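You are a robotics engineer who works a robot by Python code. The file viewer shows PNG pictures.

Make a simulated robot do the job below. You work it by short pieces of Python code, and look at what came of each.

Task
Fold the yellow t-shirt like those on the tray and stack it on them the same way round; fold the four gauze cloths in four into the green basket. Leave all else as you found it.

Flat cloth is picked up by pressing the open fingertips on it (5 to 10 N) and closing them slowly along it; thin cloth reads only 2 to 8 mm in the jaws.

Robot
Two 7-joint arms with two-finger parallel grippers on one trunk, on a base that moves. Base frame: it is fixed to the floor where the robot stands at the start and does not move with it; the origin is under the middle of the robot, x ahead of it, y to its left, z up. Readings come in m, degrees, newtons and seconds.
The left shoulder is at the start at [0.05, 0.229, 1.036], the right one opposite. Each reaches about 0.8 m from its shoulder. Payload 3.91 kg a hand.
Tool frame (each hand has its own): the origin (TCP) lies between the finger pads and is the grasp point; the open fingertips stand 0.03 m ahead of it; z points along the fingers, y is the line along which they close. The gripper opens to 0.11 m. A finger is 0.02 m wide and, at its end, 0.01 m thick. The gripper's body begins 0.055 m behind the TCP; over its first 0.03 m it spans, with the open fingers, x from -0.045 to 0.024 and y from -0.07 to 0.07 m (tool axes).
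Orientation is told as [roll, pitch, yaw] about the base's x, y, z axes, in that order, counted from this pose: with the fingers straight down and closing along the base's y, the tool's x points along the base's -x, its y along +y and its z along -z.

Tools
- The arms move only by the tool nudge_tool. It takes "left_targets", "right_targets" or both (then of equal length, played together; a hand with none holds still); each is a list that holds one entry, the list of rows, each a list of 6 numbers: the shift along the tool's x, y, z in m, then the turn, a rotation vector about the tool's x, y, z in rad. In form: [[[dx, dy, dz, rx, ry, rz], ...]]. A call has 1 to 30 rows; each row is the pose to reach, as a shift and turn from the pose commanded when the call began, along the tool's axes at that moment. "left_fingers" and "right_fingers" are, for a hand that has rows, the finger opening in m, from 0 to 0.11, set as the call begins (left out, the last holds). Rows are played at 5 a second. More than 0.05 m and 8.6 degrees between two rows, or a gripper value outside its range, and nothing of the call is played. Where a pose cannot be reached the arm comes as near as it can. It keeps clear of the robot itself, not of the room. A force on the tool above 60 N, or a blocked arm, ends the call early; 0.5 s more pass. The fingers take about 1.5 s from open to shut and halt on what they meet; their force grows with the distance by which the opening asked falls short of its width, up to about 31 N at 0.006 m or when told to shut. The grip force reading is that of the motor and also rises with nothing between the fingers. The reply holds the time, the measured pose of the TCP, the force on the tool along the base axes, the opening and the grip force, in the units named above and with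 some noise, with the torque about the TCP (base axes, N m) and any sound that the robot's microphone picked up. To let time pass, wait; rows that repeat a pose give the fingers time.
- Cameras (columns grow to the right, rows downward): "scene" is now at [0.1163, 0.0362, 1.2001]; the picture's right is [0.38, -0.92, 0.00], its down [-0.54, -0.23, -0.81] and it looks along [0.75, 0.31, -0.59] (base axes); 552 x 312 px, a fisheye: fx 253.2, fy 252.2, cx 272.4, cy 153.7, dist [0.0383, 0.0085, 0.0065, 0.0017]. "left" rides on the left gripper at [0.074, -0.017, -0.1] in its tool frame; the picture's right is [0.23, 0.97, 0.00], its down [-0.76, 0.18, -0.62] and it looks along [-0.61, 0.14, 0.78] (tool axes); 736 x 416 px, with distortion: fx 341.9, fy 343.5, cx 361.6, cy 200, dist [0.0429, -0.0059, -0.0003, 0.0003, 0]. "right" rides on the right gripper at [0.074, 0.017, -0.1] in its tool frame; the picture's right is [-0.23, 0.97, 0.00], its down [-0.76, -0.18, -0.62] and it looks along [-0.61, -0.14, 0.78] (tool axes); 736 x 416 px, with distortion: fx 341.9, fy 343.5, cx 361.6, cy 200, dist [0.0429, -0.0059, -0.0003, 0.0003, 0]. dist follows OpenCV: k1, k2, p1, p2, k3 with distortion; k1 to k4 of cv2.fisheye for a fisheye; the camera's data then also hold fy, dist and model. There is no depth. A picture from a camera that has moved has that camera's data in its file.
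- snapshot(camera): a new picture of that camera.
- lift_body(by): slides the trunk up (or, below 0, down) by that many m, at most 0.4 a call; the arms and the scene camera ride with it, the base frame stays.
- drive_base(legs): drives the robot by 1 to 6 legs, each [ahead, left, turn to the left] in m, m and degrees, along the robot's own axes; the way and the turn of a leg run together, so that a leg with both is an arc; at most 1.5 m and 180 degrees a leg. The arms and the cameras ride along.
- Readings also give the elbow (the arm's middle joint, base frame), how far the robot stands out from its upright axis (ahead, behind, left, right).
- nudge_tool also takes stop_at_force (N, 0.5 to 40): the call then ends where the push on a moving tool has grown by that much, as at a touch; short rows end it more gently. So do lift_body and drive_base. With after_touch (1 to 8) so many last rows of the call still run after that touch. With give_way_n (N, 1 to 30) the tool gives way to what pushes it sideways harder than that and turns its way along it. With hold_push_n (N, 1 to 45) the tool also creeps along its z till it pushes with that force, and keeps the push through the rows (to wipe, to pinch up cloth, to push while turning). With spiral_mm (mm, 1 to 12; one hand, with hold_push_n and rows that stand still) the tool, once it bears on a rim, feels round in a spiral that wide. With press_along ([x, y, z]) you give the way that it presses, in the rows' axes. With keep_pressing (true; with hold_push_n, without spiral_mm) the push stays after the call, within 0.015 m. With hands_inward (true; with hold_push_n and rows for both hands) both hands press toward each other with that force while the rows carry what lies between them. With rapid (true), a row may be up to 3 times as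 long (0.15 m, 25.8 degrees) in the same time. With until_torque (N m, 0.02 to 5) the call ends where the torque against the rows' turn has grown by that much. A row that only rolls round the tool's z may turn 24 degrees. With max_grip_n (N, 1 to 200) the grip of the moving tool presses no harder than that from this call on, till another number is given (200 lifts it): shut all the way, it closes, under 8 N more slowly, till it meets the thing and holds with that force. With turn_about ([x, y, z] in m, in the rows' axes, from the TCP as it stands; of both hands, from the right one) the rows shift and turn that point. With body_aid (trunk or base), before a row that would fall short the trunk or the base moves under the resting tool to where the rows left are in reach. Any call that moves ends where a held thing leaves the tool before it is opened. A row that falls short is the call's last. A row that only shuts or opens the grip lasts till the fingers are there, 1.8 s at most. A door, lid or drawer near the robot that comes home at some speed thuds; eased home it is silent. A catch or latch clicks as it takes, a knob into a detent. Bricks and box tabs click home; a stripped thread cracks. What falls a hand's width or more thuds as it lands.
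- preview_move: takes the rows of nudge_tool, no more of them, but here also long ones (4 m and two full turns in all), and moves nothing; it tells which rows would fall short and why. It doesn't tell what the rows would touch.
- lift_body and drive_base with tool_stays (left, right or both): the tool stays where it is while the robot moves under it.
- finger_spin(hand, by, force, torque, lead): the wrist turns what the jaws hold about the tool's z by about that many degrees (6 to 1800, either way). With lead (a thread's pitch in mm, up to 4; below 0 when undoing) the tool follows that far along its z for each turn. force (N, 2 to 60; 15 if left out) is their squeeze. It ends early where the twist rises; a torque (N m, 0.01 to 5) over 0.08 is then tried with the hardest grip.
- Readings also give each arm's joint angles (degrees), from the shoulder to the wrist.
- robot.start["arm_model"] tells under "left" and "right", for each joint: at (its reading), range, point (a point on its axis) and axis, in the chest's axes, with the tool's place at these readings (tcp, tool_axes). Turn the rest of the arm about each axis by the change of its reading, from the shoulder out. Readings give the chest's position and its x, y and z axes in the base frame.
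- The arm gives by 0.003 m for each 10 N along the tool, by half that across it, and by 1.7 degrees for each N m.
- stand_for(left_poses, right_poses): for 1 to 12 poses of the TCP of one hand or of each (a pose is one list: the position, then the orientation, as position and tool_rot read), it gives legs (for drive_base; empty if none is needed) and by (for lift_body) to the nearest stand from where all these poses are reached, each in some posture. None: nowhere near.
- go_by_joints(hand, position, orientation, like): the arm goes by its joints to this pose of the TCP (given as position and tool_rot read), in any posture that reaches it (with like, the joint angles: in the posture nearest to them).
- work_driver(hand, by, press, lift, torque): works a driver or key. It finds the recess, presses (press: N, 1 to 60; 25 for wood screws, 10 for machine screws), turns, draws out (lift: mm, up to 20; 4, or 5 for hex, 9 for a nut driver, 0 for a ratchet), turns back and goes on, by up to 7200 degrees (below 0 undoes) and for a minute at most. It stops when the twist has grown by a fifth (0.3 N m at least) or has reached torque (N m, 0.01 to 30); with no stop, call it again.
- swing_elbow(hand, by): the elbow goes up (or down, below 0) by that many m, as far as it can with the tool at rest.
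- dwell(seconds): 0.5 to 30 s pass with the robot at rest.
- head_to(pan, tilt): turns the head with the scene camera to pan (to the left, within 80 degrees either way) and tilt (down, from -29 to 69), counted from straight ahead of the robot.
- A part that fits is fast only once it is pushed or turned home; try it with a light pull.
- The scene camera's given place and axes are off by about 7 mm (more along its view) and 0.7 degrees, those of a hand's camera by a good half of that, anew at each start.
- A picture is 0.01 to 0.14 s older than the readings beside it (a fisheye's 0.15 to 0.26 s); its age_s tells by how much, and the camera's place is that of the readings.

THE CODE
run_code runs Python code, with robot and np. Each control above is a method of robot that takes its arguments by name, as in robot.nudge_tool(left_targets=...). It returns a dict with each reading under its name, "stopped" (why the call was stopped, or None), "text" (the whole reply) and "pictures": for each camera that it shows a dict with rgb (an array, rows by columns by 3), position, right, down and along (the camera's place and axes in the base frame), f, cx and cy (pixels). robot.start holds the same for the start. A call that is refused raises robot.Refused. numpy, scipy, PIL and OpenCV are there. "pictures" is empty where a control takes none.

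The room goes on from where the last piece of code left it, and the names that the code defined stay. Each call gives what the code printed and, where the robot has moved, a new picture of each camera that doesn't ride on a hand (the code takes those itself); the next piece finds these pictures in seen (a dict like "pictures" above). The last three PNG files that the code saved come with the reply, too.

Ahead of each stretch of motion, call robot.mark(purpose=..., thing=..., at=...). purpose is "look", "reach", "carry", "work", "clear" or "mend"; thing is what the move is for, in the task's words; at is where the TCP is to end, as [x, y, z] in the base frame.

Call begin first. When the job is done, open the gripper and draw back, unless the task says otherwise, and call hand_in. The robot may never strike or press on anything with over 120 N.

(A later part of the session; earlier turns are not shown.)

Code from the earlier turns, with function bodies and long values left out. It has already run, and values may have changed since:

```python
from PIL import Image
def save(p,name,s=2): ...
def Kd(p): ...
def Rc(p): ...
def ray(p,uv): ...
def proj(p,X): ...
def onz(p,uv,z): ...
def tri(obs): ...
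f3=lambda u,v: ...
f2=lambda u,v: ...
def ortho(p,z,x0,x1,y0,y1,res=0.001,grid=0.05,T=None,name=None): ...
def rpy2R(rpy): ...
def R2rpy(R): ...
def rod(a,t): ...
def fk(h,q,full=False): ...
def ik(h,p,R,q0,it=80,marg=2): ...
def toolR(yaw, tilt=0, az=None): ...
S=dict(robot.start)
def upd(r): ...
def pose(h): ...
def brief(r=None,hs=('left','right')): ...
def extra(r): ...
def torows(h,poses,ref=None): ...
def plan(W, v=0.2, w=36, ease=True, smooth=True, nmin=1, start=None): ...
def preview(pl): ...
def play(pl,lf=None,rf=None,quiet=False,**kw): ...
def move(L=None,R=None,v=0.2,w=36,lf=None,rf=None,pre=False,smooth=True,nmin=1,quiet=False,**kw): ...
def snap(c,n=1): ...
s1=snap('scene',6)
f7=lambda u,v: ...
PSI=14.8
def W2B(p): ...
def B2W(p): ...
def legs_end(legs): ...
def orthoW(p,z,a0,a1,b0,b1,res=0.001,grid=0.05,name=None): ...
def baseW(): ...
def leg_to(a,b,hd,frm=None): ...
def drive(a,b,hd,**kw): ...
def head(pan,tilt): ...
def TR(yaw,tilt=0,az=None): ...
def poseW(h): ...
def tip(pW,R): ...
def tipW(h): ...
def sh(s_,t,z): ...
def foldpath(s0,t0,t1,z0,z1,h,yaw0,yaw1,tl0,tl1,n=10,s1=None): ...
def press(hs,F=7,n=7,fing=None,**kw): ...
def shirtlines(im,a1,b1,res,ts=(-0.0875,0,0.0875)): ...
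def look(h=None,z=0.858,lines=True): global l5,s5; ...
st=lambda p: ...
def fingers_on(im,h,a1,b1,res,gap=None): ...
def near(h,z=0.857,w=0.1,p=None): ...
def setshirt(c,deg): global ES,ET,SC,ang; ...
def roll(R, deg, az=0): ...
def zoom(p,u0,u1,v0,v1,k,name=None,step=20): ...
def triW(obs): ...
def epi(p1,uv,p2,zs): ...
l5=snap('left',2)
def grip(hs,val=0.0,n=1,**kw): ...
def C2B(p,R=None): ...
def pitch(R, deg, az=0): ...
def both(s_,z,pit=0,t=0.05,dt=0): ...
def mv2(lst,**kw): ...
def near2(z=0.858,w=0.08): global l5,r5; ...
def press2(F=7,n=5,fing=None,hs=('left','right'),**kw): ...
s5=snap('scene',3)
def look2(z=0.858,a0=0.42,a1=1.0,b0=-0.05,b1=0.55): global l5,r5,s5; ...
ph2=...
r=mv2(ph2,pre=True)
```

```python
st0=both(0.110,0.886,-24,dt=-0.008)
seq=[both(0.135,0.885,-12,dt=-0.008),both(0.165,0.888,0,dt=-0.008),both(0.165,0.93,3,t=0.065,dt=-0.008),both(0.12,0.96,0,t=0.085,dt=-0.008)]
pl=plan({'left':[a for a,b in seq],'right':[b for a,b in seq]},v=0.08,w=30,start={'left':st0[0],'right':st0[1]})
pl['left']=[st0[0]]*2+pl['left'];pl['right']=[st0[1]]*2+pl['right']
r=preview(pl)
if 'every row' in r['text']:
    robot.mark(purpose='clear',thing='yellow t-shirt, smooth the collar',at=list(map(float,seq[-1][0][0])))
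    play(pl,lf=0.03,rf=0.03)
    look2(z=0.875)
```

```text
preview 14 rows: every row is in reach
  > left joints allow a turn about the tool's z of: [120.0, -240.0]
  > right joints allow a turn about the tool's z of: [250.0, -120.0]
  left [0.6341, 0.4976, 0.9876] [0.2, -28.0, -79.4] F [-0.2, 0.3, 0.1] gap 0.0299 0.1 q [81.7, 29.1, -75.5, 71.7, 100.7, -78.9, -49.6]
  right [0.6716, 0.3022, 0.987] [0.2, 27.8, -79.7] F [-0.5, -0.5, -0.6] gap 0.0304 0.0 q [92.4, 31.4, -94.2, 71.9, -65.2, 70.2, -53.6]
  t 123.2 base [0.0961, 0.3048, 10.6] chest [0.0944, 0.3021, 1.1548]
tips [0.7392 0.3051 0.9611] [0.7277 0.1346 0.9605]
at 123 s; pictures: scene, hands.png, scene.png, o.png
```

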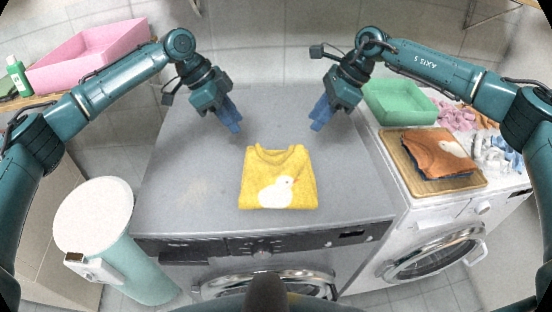

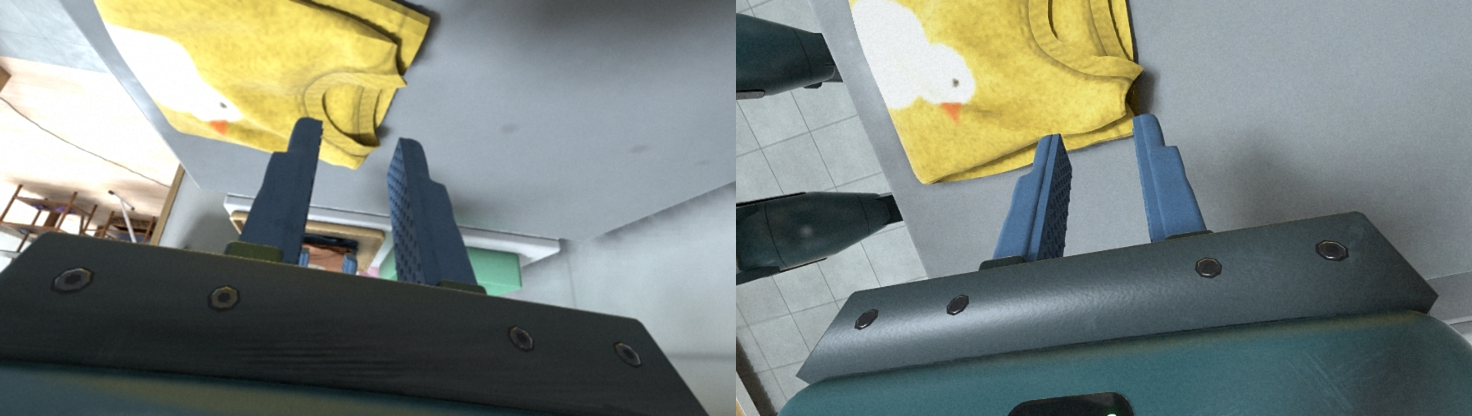

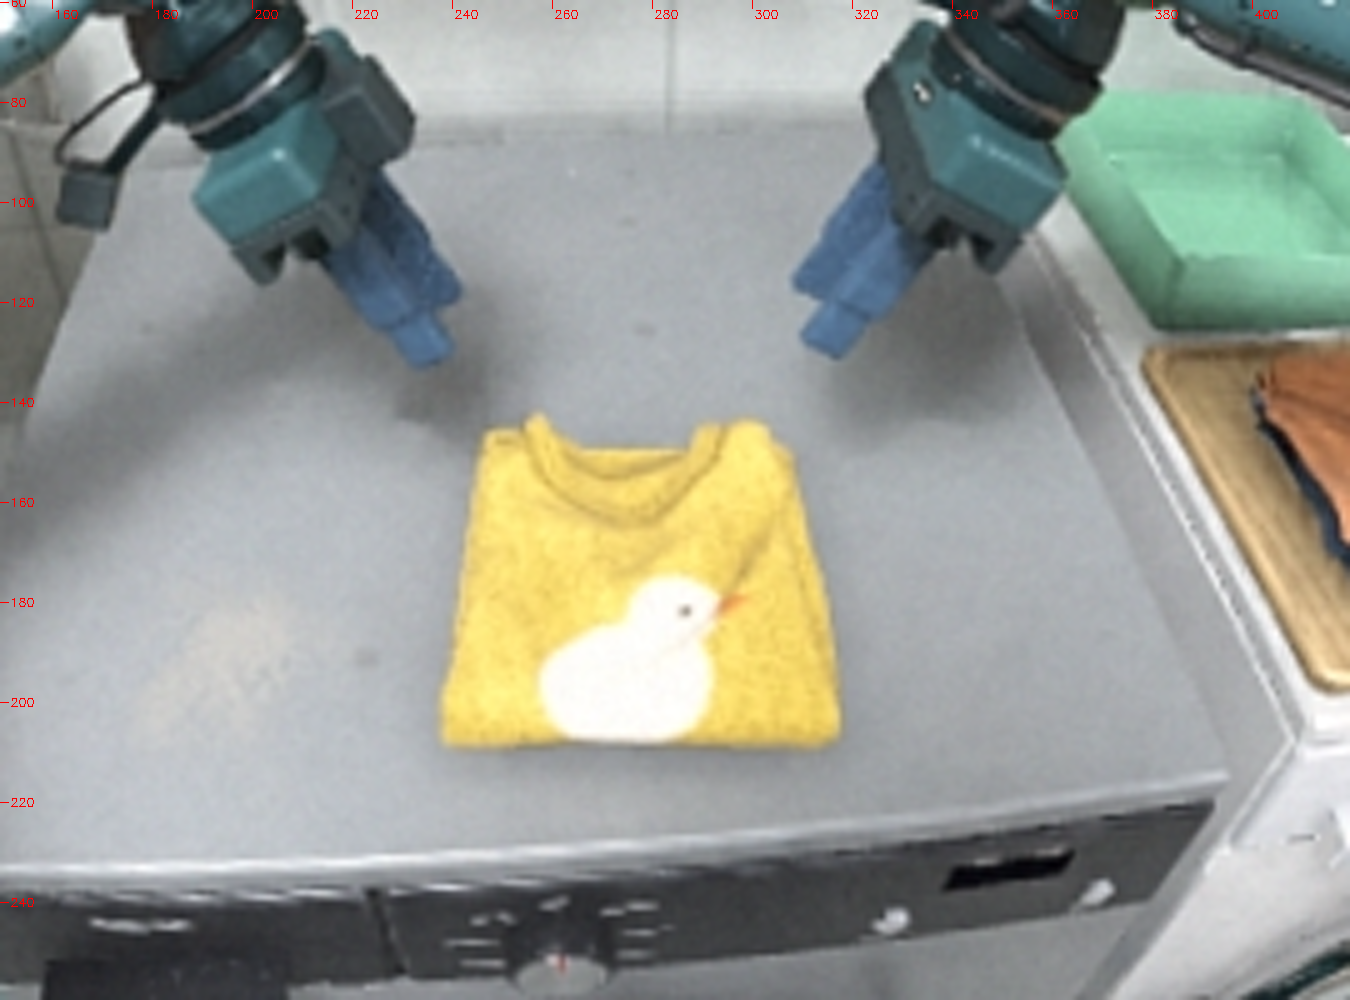

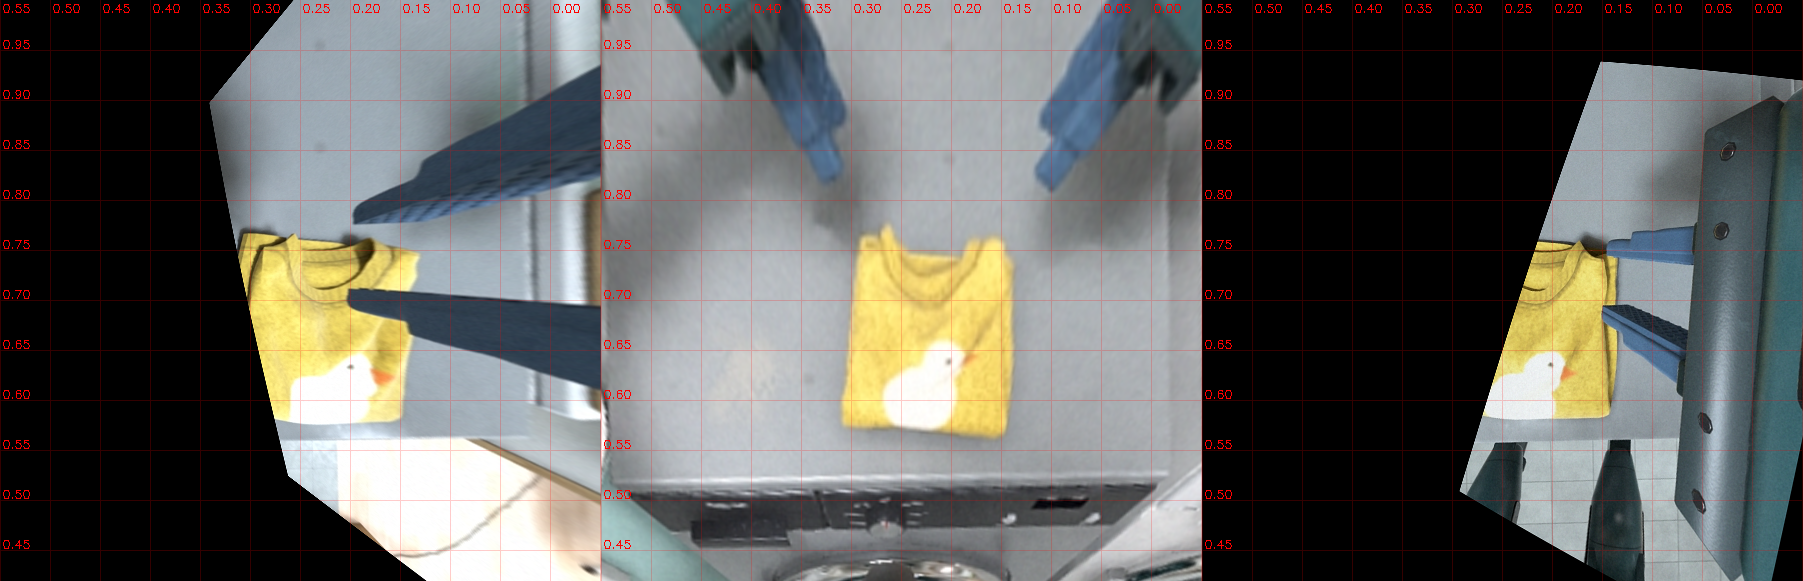

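```python
setshirt([0.575,0.228],-4.0)   # fold edge middle
RL=TR(-94,22);RR=TR(-94,-22)
def both(s_,z,pit=0,t=0.05,dt=0):
    return tip(sh(s_,t+dt,z),pitch(RL,pit,-4)),tip(sh(s_,-t+dt,z),pitch(RR,pit,-4))
g=both(0.122,0.885,t=0.05)
robot.mark(purpose='reach',thing='folded yellow t-shirt',at=list(map(float,g[0][0])))
r=mv2([both(0.124,0.915,t=0.055),g],pre=True)
mv2([both(0.124,0.915,t=0.055),g],v=0.12,lf=0.07,rf=0.07)
near2(0.872,0.09)
```

```text
preview 4 rows: every row is in reach
  > left joints allow a turn about the tool's z of: [130.0, -210.0]
  > right joints allow a turn about the tool's z of: [240.0, -130.0]
  left [0.606, 0.4502, 0.912] [-0.3, -22.2, -79.3] F [-0.4, 0.2, 0.3] gap 0.0699 0.1 q [77.1, 26.1, -82.3, 78.7, 92.6, -72.5, -40.3]
  right [0.628, 0.3302, 0.9123] [-0.1, 22.0, -79.2] F [-0.5, -0.4, 0.0] gap 0.0705 0.1 q [88.5, 28.6, -100.1, 80.0, -74.0, 62.6, -43.9]
  t 124.9 base [0.0961, 0.3048, 10.6] chest [0.0943, 0.3025, 1.1555]
at 125 s; pictures: scene, hands.png, o.png
```

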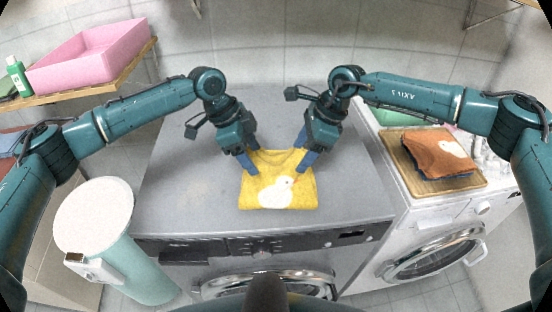

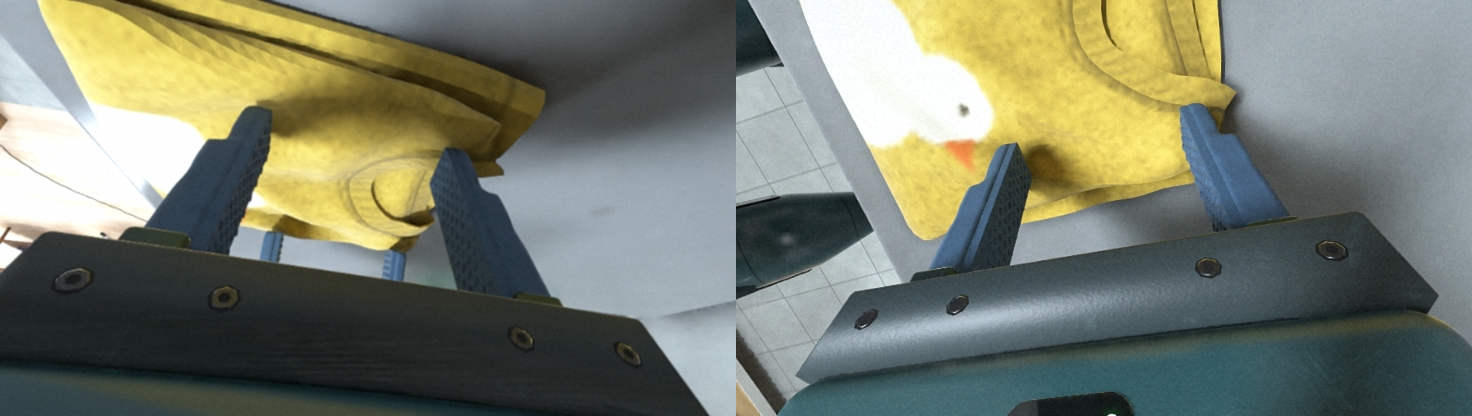

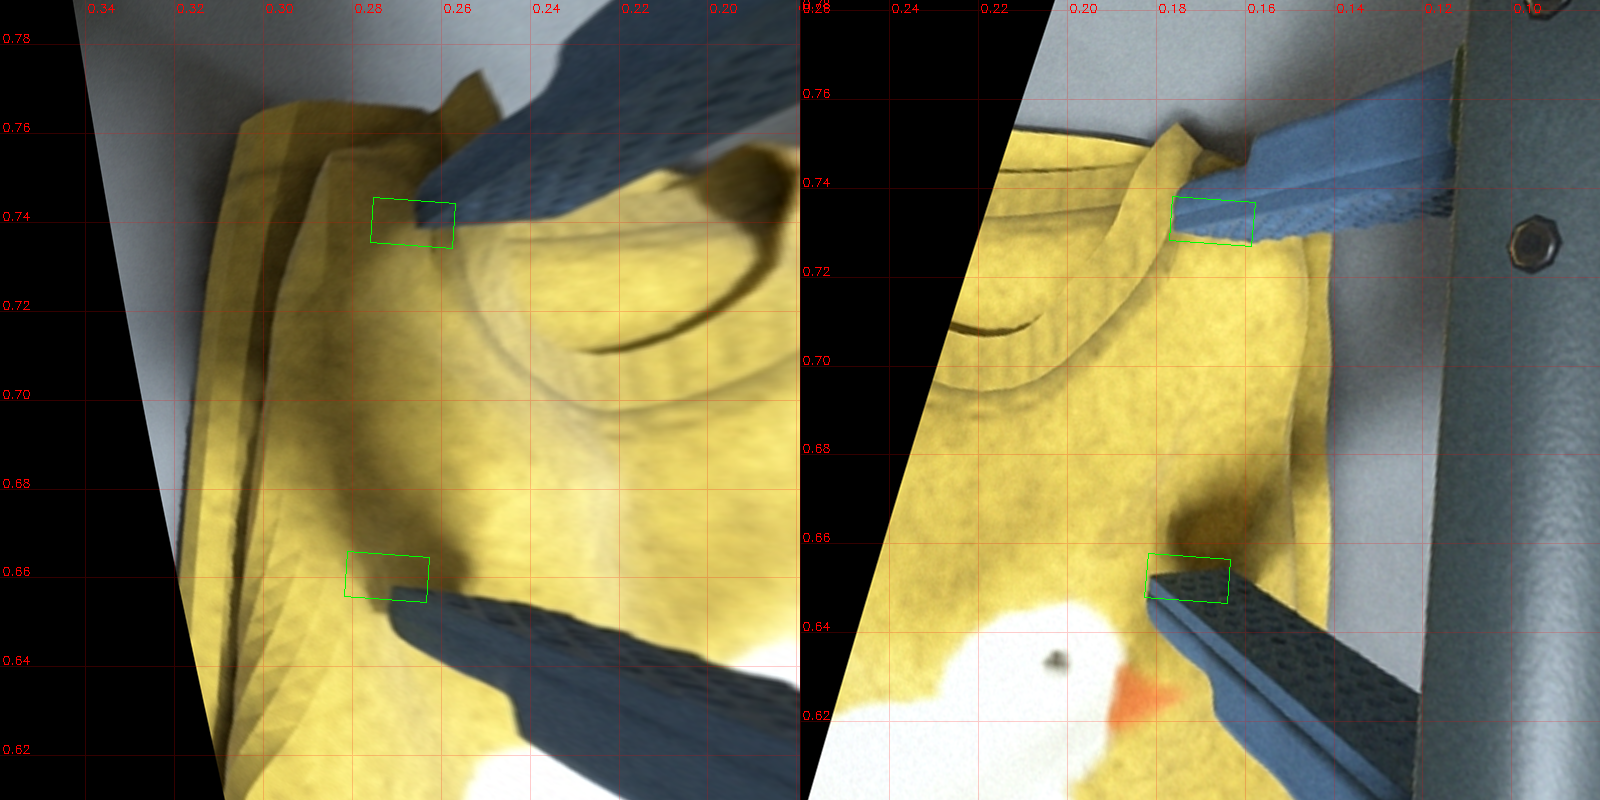

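```python
move(L=[tip(sh(0.120,0.056,0.867),RL)],R=[tip(sh(0.120,-0.051,0.867),RR)],v=0.05,quiet=True)
press2(9,5)
press2(9,2,fing=0.0,max_grip_n=7.5)
near2(0.872,0.09)
```

```text
> left joints allow a turn about the tool's z of: [130.0, -210.0]
  > right joints allow a turn about the tool's z of: [240.0, -120.0]
  left tip [0.6986 0.2733 0.8626] F [-0.5, 2.0, 7.0] gap 0.0699 0.0 t 127.1
  right tip [0.6917 0.1727 0.8605] F [-0.4, -2.2, 7.1] gap 0.0702 0.0 t 127.1
  left tip [0.6987 0.2712 0.8627] F [-0.3, -0.3, 8.5] gap 0.0246 4.1 t 131.6
  right tip [0.6924 0.1743 0.8604] F [0.0, 0.0, 10.1] gap 0.0255 5.0 t 131.6
at 132 s; pictures: scene, hands.png, o.png
```

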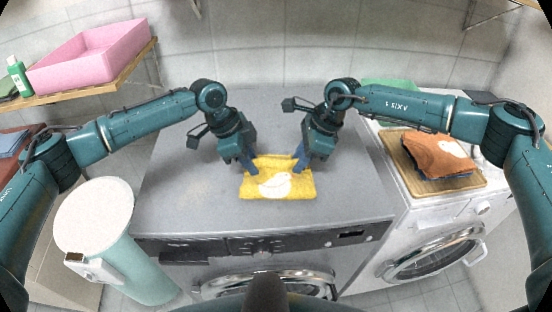

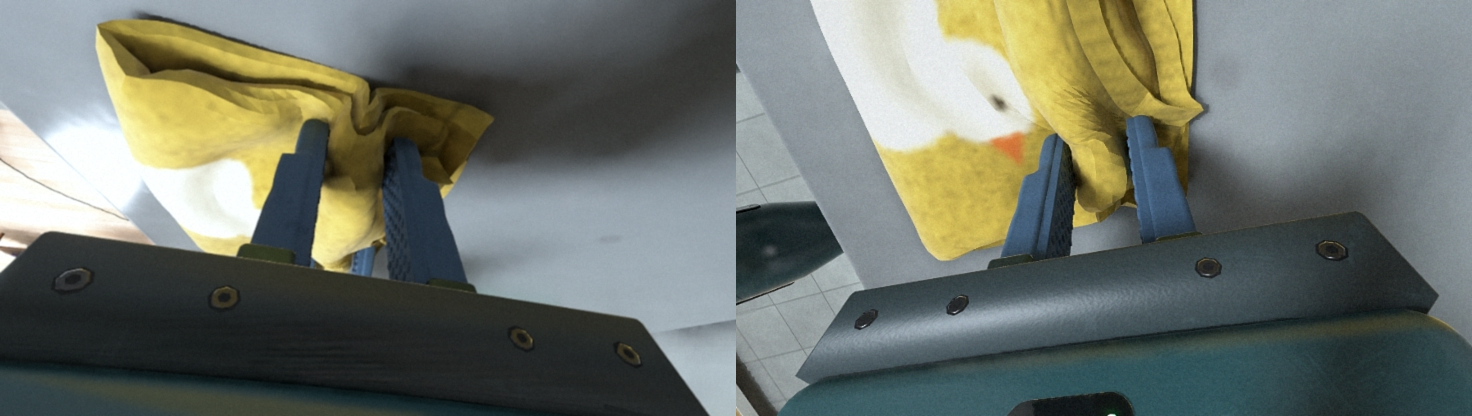

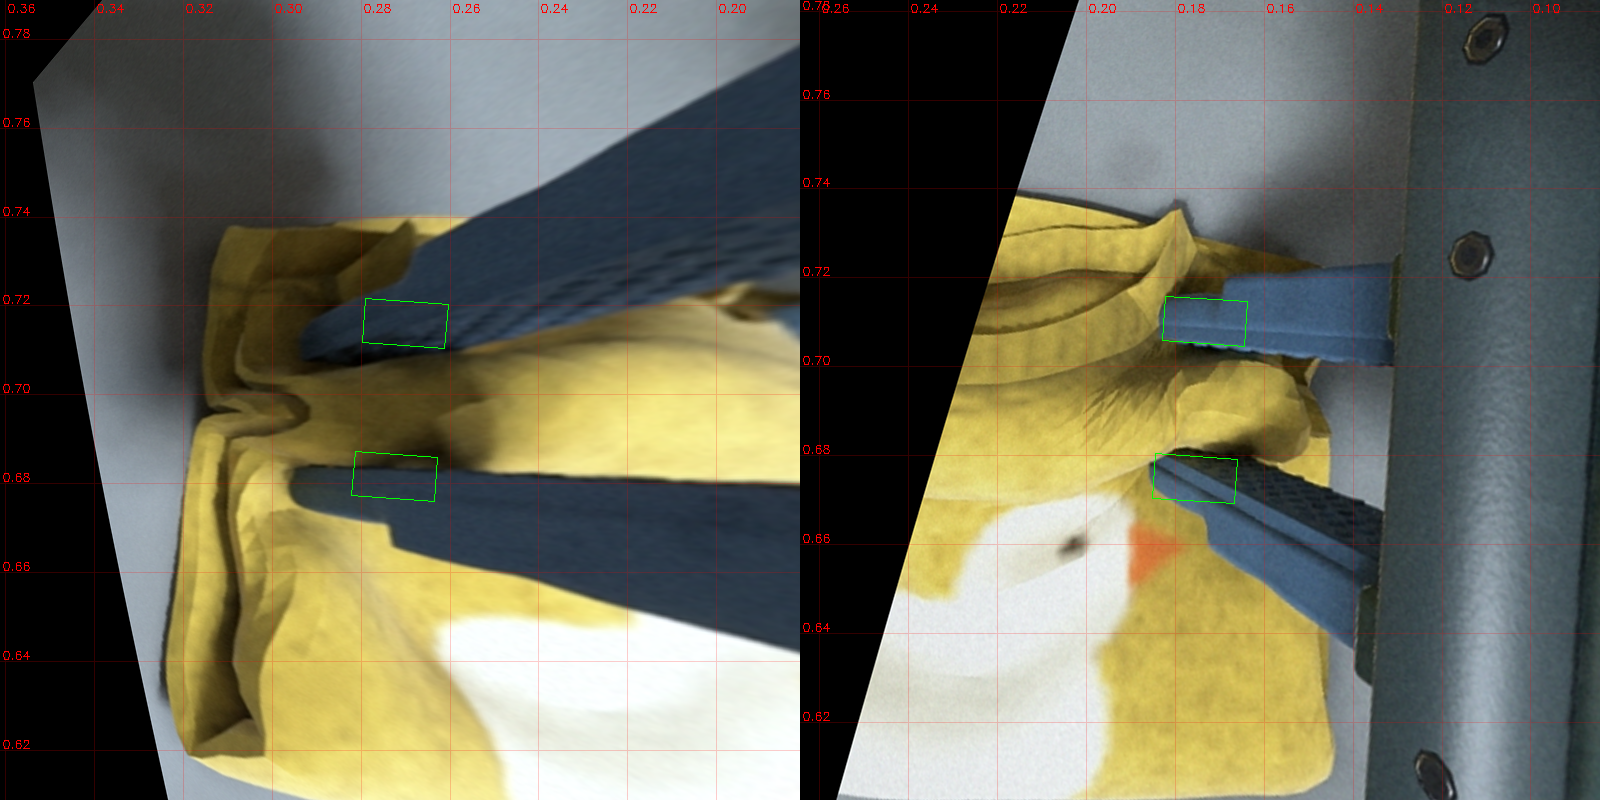

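```python
press2(8,2,fing=0.0,max_grip_n=200)
robot.mark(purpose='carry',thing='folded yellow t-shirt to the stack on the tray',at=list(map(float,tip([0.63,-0.19,0.915],RL)[0])))
mv2([both(0.118,0.90,-6,t=0.052,dt=0.002),both(0.09,0.96,-12,t=0.052,dt=0.002),both(0.05,1.04,-15,t=0.052,dt=0.002)],v=0.10)
look2()
```

```text
left tip [0.6979 0.271  0.8628] F [-1.0, 0.4, 8.9] gap 0.0133 31.2 t 132.8
  right tip [0.6922 0.1747 0.8608] F [-0.2, 1.3, 9.6] gap 0.013 30.2 t 132.8
  > left joints allow a turn about the tool's z of: [140.0, -220.0]
  > right joints allow a turn about the tool's z of: [230.0, -140.0]
  left [0.5433, 0.442, 1.0619] [-16.0, -21.0, -73.1] F [-0.2, -1.6, 0.0] gap 0.0125 28.8 q [88.1, 27.4, -73.2, 84.2, 110.5, -94.1, -26.4]
  right [0.566, 0.3183, 1.0618] [-16.3, 21.2, -85.3] F [-0.8, 1.8, -0.8] gap 0.0125 27.9 q [100.9, 31.0, -92.3, 84.8, -56.2, 84.7, -33.5]
  t 135.4 base [0.0961, 0.3048, 10.6] chest [0.0943, 0.3022, 1.1555]
tips [0.6303 0.2779 1.035 ] [0.6221 0.1749 1.035 ]
at 136 s; pictures: scene, hands.png, scene.png, o.png
```

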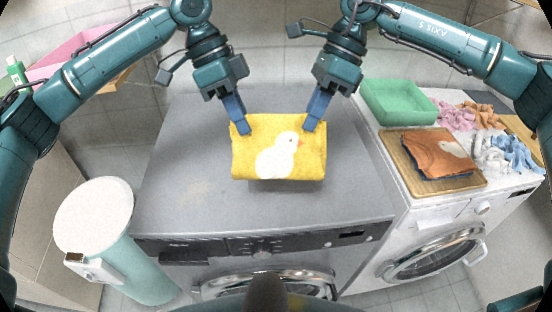

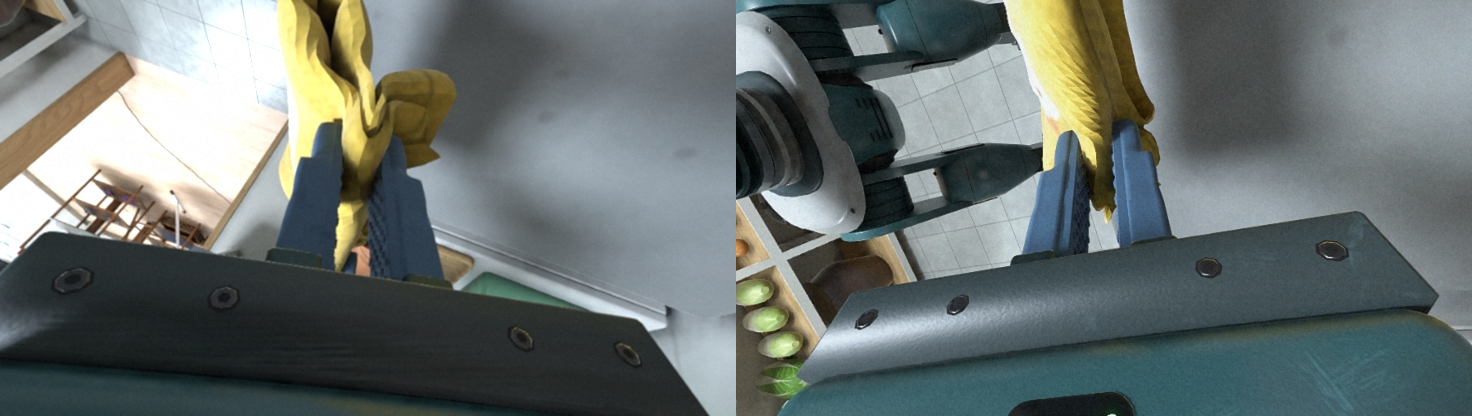

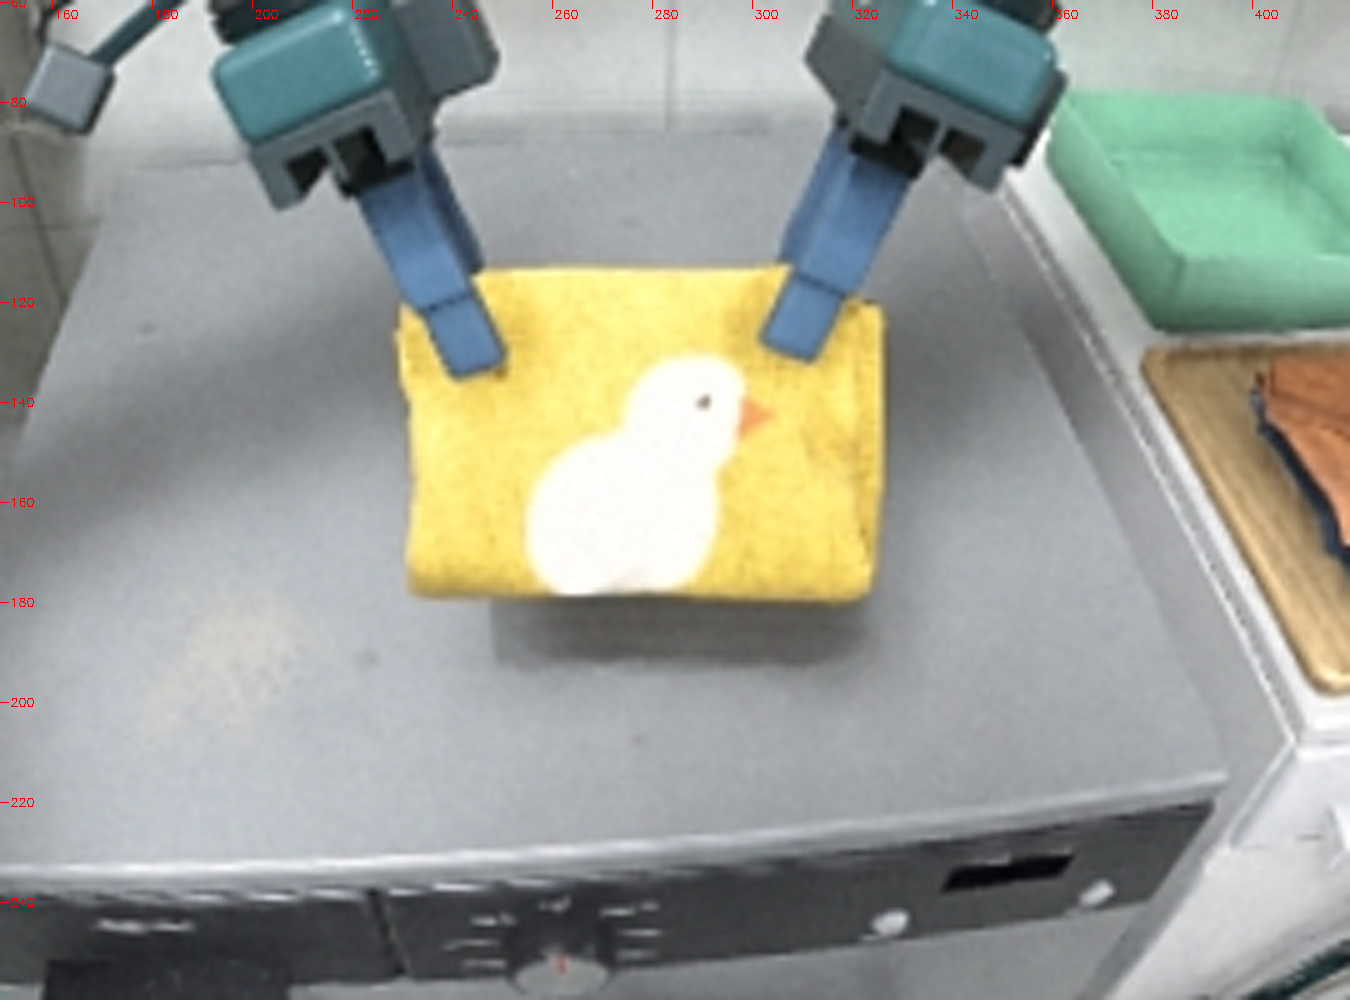

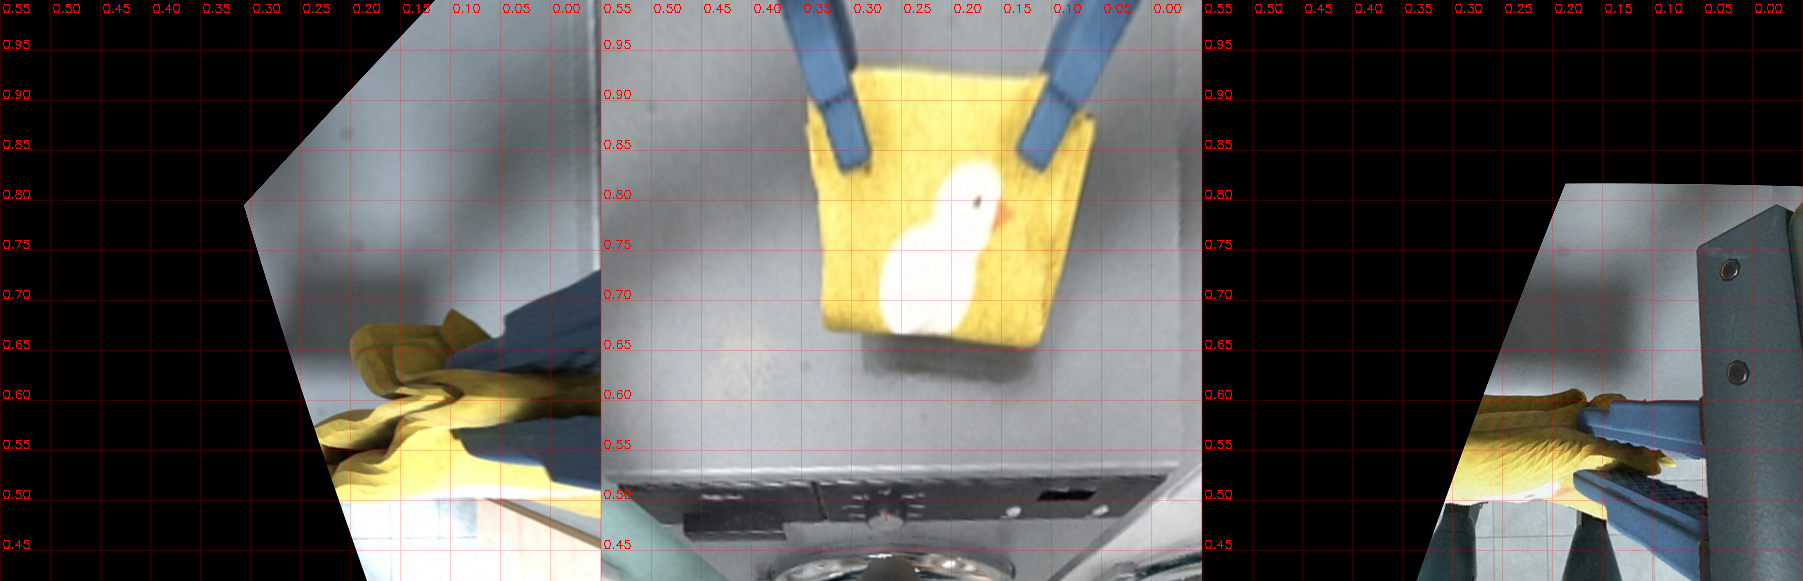

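```python
drive(0.15,-0.10,35)
head(-42,42)
s5=snap('scene',5);save(s5,'scene.png',3)
orthoW(s5,0.895,0.52,0.86,-0.40,-0.04,0.0004,0.02,name='o.png')
print(tipW('left'),tipW('right'))
```

```text
left [0.4275, 0.3307, 1.0614] [-16.5, -21.1, -33.6] F [1.0, -1.0, 0.0] gap 0.0122 27.6 q [88.0, 27.2, -73.1, 83.7, 110.8, -94.4, -26.7]
  right [0.5245, 0.25, 1.0616] [-16.5, 21.0, -46.2] F [-1.6, 0.7, -0.7] gap 0.0122 27.7 q [100.9, 31.0, -92.3, 84.7, -56.2, 84.7, -33.2]
  t 139.5 base [0.1677, -0.0604, 50.4] chest [0.1703, -0.063, 1.1555]
  leg [-0.121 -0.358 39.2  ] took 4.1 baseW [ 0.147 -0.101 35.6  ] [0.57, 0.3, 0.42, 0.44]
[0.4984 0.1965 1.0346] [0.5584 0.1126 1.0346]
at 141 s; pictures: scene, scene.png, o.png
```

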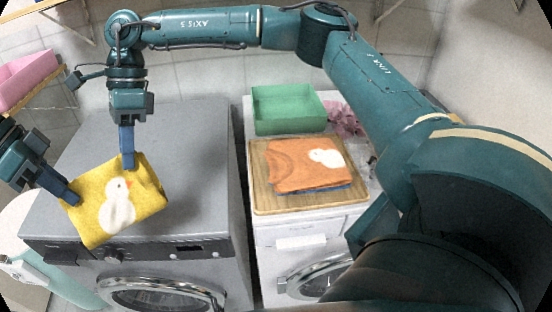

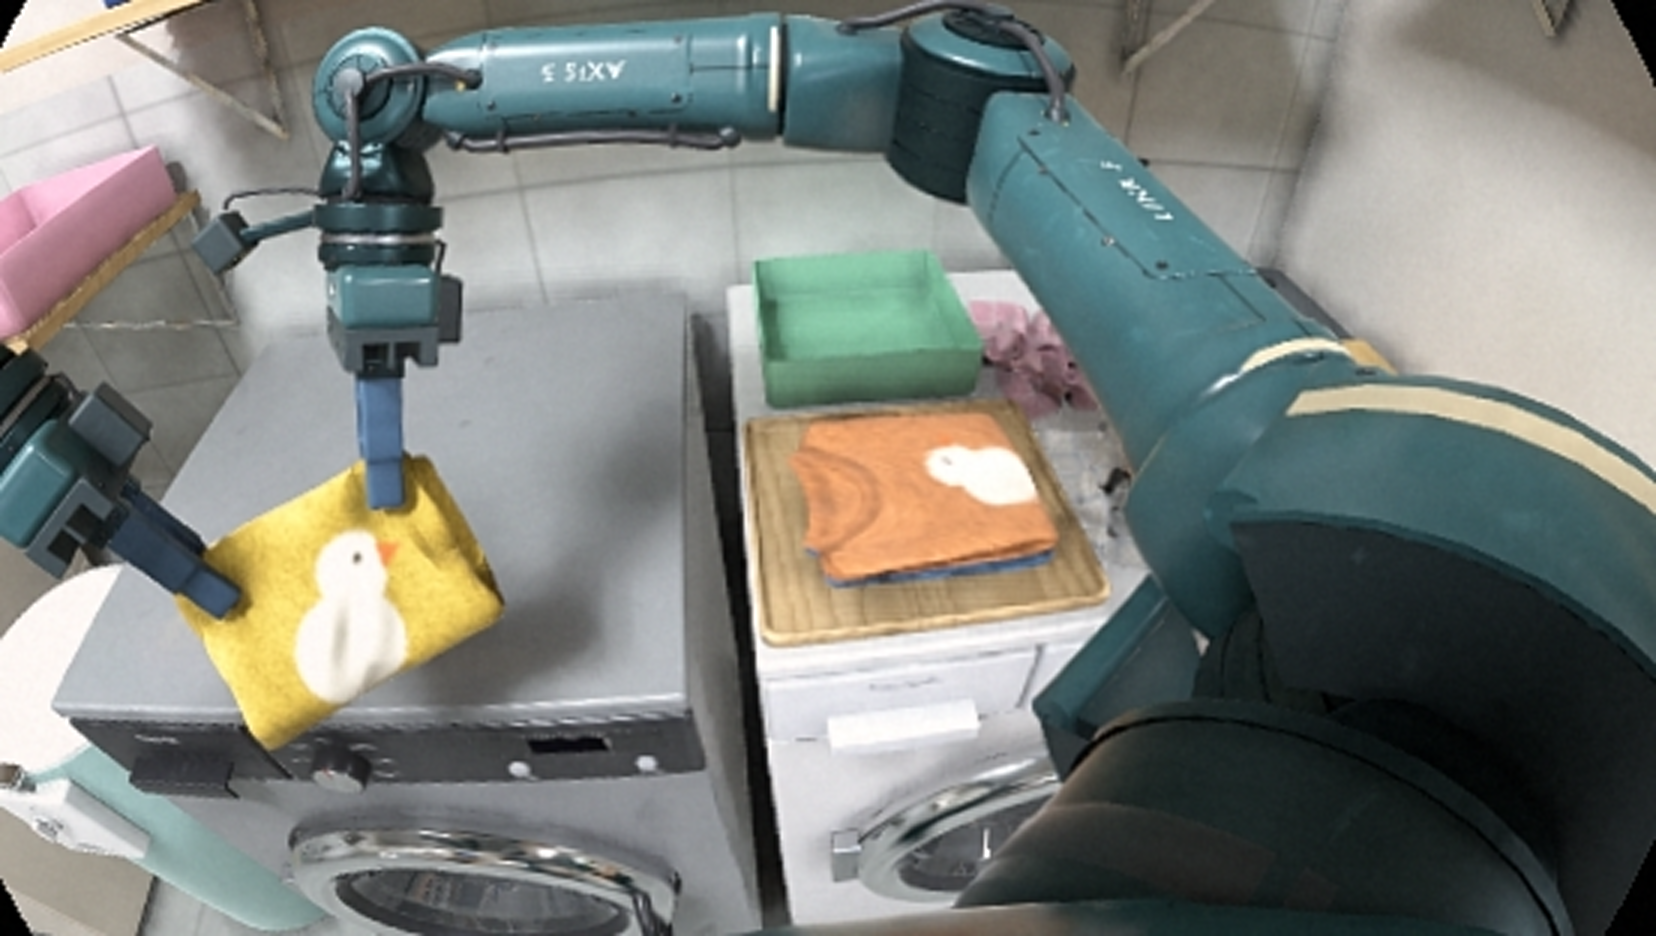

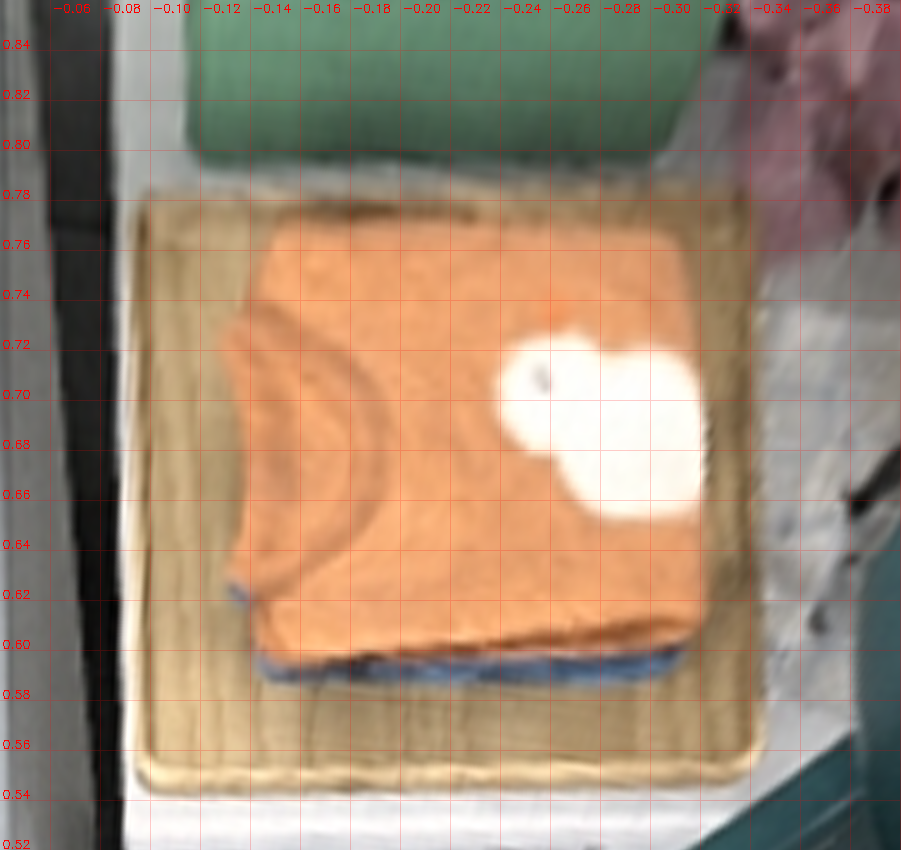

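```python
print('eye',triW([(s1,f3(1141,551)),(s5,f3(951,463))]))
print('collar near',triW([(s1,f3(1031,592)),(s5,f3(806,548))]))
print('neck',triW([(s1,f3(1092,566)),(s5,f3(882,497))]))
print('near right',triW([(s1,f3(1223,620)),(s5,f3(1057,540))]))
print('basket FL rim',triW([(s1,f7(178,275)),(s5,f3(766,362))]),'BL',triW([(s1,f7(155,78)),(s5,f3(753,261))]),'BR',triW([(s1,f7(497,100)),(s5,f3(934,251))]))
def pk(a,b,z,ax,pit,t=0.0497,ll=22,lr=-22):
    e=np.array([-np.sin(np.radians(ax)),np.cos(np.radians(ax))])
    return tip([a+t*e[0],b+t*e[1],z],pitch(TR(ax-90,ll),pit,ax)),tip([a-t*e[0],b-t*e[1],z],pitch(TR(ax-90,lr),pit,ax))
seq=[pk(0.62,-0.06,1.04,66,-15),pk(0.678,-0.27,1.025,90,-18,ll=28),pk(0.683,-0.275,0.985,92,-12,ll=30),pk(0.683,-0.24,0.95,92,12,ll=35),pk(0.683,-0.224,0.908,92,15,ll=35)]
r=mv2(seq,pre=True)
```

```text
eye (array([ 0.7959, -0.2915,  0.8126]), [0.0023, 0.0023])
collar near (array([ 0.6426, -0.1314,  0.8816]), [0.0036, 0.0036])
neck (array([ 0.6922, -0.1996,  0.8777]), [0.0021, 0.0021])
near right (array([ 0.6218, -0.3257,  0.8827]), [0.0017, 0.0017])
basket FL rim (array([ 0.8855, -0.1189,  0.8851]), [0.0015, 0.0015]) BL (array([ 1.073 , -0.1158,  0.902 ]), [0.0003, 0.0003]) BR (array([ 1.1674, -0.3617,  0.8584]), [0.0015, 0.0015])
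preview 19 rows: left hand would fall short: row 11, 12, 13, 14, 15, 16, 17, 18, 19 (row 11: joint 2 at its end (1 is at the shoulder); short by 0.033 m and 3.0 degrees; no clear posture reaches the last pose from here; it does with the base -0.141 m ahead and -0.141 to the left; with body_aid the robot looks for a place from which the rows are in reach)
at 141 s; pictures: scene
```

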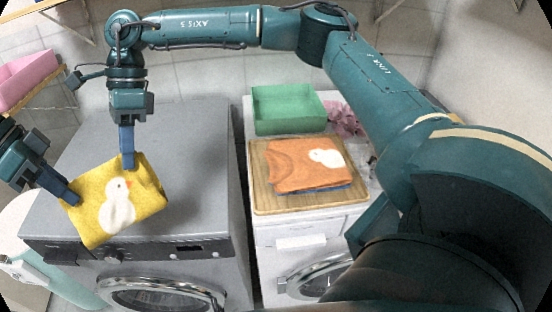

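```python
def tochest(P_,base,zc):
    a,b,hd=base;o=np.r_[W2B([a,b]),zc];Rz=rod(np.array([0,0,1.]),np.radians(hd+PSI))
    return Rz.T@(P_[0]-o),Rz.T@P_[1]
def track(h,poses,base,zc=None,q0=None,marg=3):
    zc=zc or S['chest position'][2];q=np.array(q0 if q0 is not None else S[h+'_joint angles'],float);worst=0;qs=[]
    for P_ in poses:
        p,R=tochest(P_,base,zc);q,e=ik(h,p,R,q,marg=marg);worst=max(worst,e);qs.append(q)
    return worst,np.array(qs)
seq=[pk(0.678,-0.27,1.025,90,-18,ll=25),pk(0.683,-0.275,0.985,92,-12,ll=25),pk(0.683,-0.24,0.95,92,12,ll=25),pk(0.683,-0.224,0.908,92,15,ll=25)]
for base in [(0.15,-0.2,25),(0.15,-0.25,25),(0.15,-0.3,25),(0.15,-0.3,35),(0.15,-0.25,15),(0.15,-0.2,15),(0.17,-0.3,20)]:
    el,ql=track('left',[a for a,b in seq],base,marg=8);er,qr=track('right',[b for a,b in seq],base,marg=8)
    print(base,round(el,3),round(er,3),ql[-1].round(),qr[0].round(),qr[-1].round())
```

```text
(0.15, -0.2, 25) 0.088 0.0 [ 81. -15. -92.  79.  54. -92.  72.] [ 116.   28. -133.   58.  -51.  107. -133.] [ 102.   40. -124.   64.  -44.   80. -149.]
(0.15, -0.25, 25) 0.035 0.0 [ 74. -15. -84.  77.  44. -98.  62.] [ 114.   19. -136.   50.  -45.  107. -134.] [ 101.   32. -127.   58.  -38.   79. -148.]
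(0.15, -0.3, 25) 0.0 0.008 [  96.  -13. -107.   80.   70.  -79.   71.] [ 112.   10. -139.   42.  -40.  107. -134.] [ 100.   23. -129.   50.  -33.   79. -148.]
(0.15, -0.3, 35) 0.048 0.0 [ 70. -15. -81.  79.  39. -96.  53.] [ 115.   30. -132.   58.  -49.  107. -124.] [ 102.   43. -123.   67.  -44.   76. -140.]
(0.15, -0.25, 15) 0.0 0.018 [  96.  -10. -106.   82.   70.  -83.   79.] [ 110.    3. -139.   37.  -40.  107. -140.] [  96.   11. -129.   37.  -31.   86. -155.]
(0.15, -0.2, 15) 0.012 0.008 [ 80. -15. -90.  75.  52. -97.  72.] [ 112.    9. -139.   42.  -43.  107. -143.] [  99.   19. -128.   46.  -35.   85. -156.]
(0.17, -0.3, 20) 0.0 0.009 [  96.   -6. -106.   90.   68.  -82.   78.] [ 111.    4. -139.   41.  -37.  107. -134.] [ 100.   16. -129.   50.  -31.   79. -147.]
at 141 s; pictures: none, as the robot has not moved
```

```python
robot.mark(purpose='carry',thing='folded yellow t-shirt to the stack on the tray',at=list(map(float,pk(0.683,-0.224,0.905,92,15)[0][0])))
drive(0.165,-0.29,23)
print(tipW('left'),tipW('right'))
seq=[pk(0.66,-0.20,1.035,65,-15),pk(0.682,-0.275,1.005,90,-18,ll=25)]
seq2=[pk(0.683,-0.275,0.98,92,-12,ll=25),pk(0.683,-0.24,0.95,92,12,ll=25),pk(0.683,-0.224,0.908,92,15,ll=25)]
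r=mv2(seq+seq2,pre=True)
if 'every row' in r['text']:
    mv2(seq,v=0.15,w=32)
    look2(0.89,0.5,0.9,-0.45,-0.05)
```

```text
left [0.5716, 0.0871, 1.061] [-16.5, -21.1, -46.3] F [0.2, -1.2, 0.2] gap 0.0122 27.8 q [88.0, 27.2, -73.1, 83.7, 110.8, -94.4, -26.7]
  right [0.6479, -0.013, 1.0611] [-16.5, 21.0, -59.0] F [-0.9, 0.9, -0.4] gap 0.0122 27.5 q [100.9, 31.0, -92.3, 84.7, -56.2, 84.6, -33.2]
  t 143.3 base [0.2324, -0.2423, 37.2] chest [0.2332, -0.24, 1.1556]
  leg [ -0.077  -0.174 -12.6  ] took 2.2 baseW [ 0.163 -0.294 22.4  ] [0.57, 0.3, 0.42, 0.44]
[ 0.5724 -0.075   1.0342] [ 0.612  -0.1706  1.0342]
preview 16 rows: every row is in reach
  > left joints allow a turn about the tool's z of: [250.0, -120.0]
  > right joints allow a turn about the tool's z of: [310.0, -40.0]
  left [0.6679, -0.1003, 1.0309] [-19.8, -23.8, 22.8] F [1.2, 0.8, -0.2] gap 0.0122 27.3 q [93.4, 3.6, -86.6, 94.0, 75.6, -68.3, 74.8]
  right [0.7864, -0.0693, 1.0315] [-19.2, 20.9, 7.6] F [-1.5, 0.1, 0.4] gap 0.0119 27.1 q [101.0, 14.1, -109.8, 41.6, -64.7, 114.6, -127.7]
  t 146.2 base [0.2325, -0.2426, 37.2] chest [0.2332, -0.241, 1.1563]
tips [ 0.6328 -0.2761  1.0051] [ 0.7313 -0.2764  1.005 ]
at 146 s; pictures: scene, hands.png, scene.png, o.png
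```

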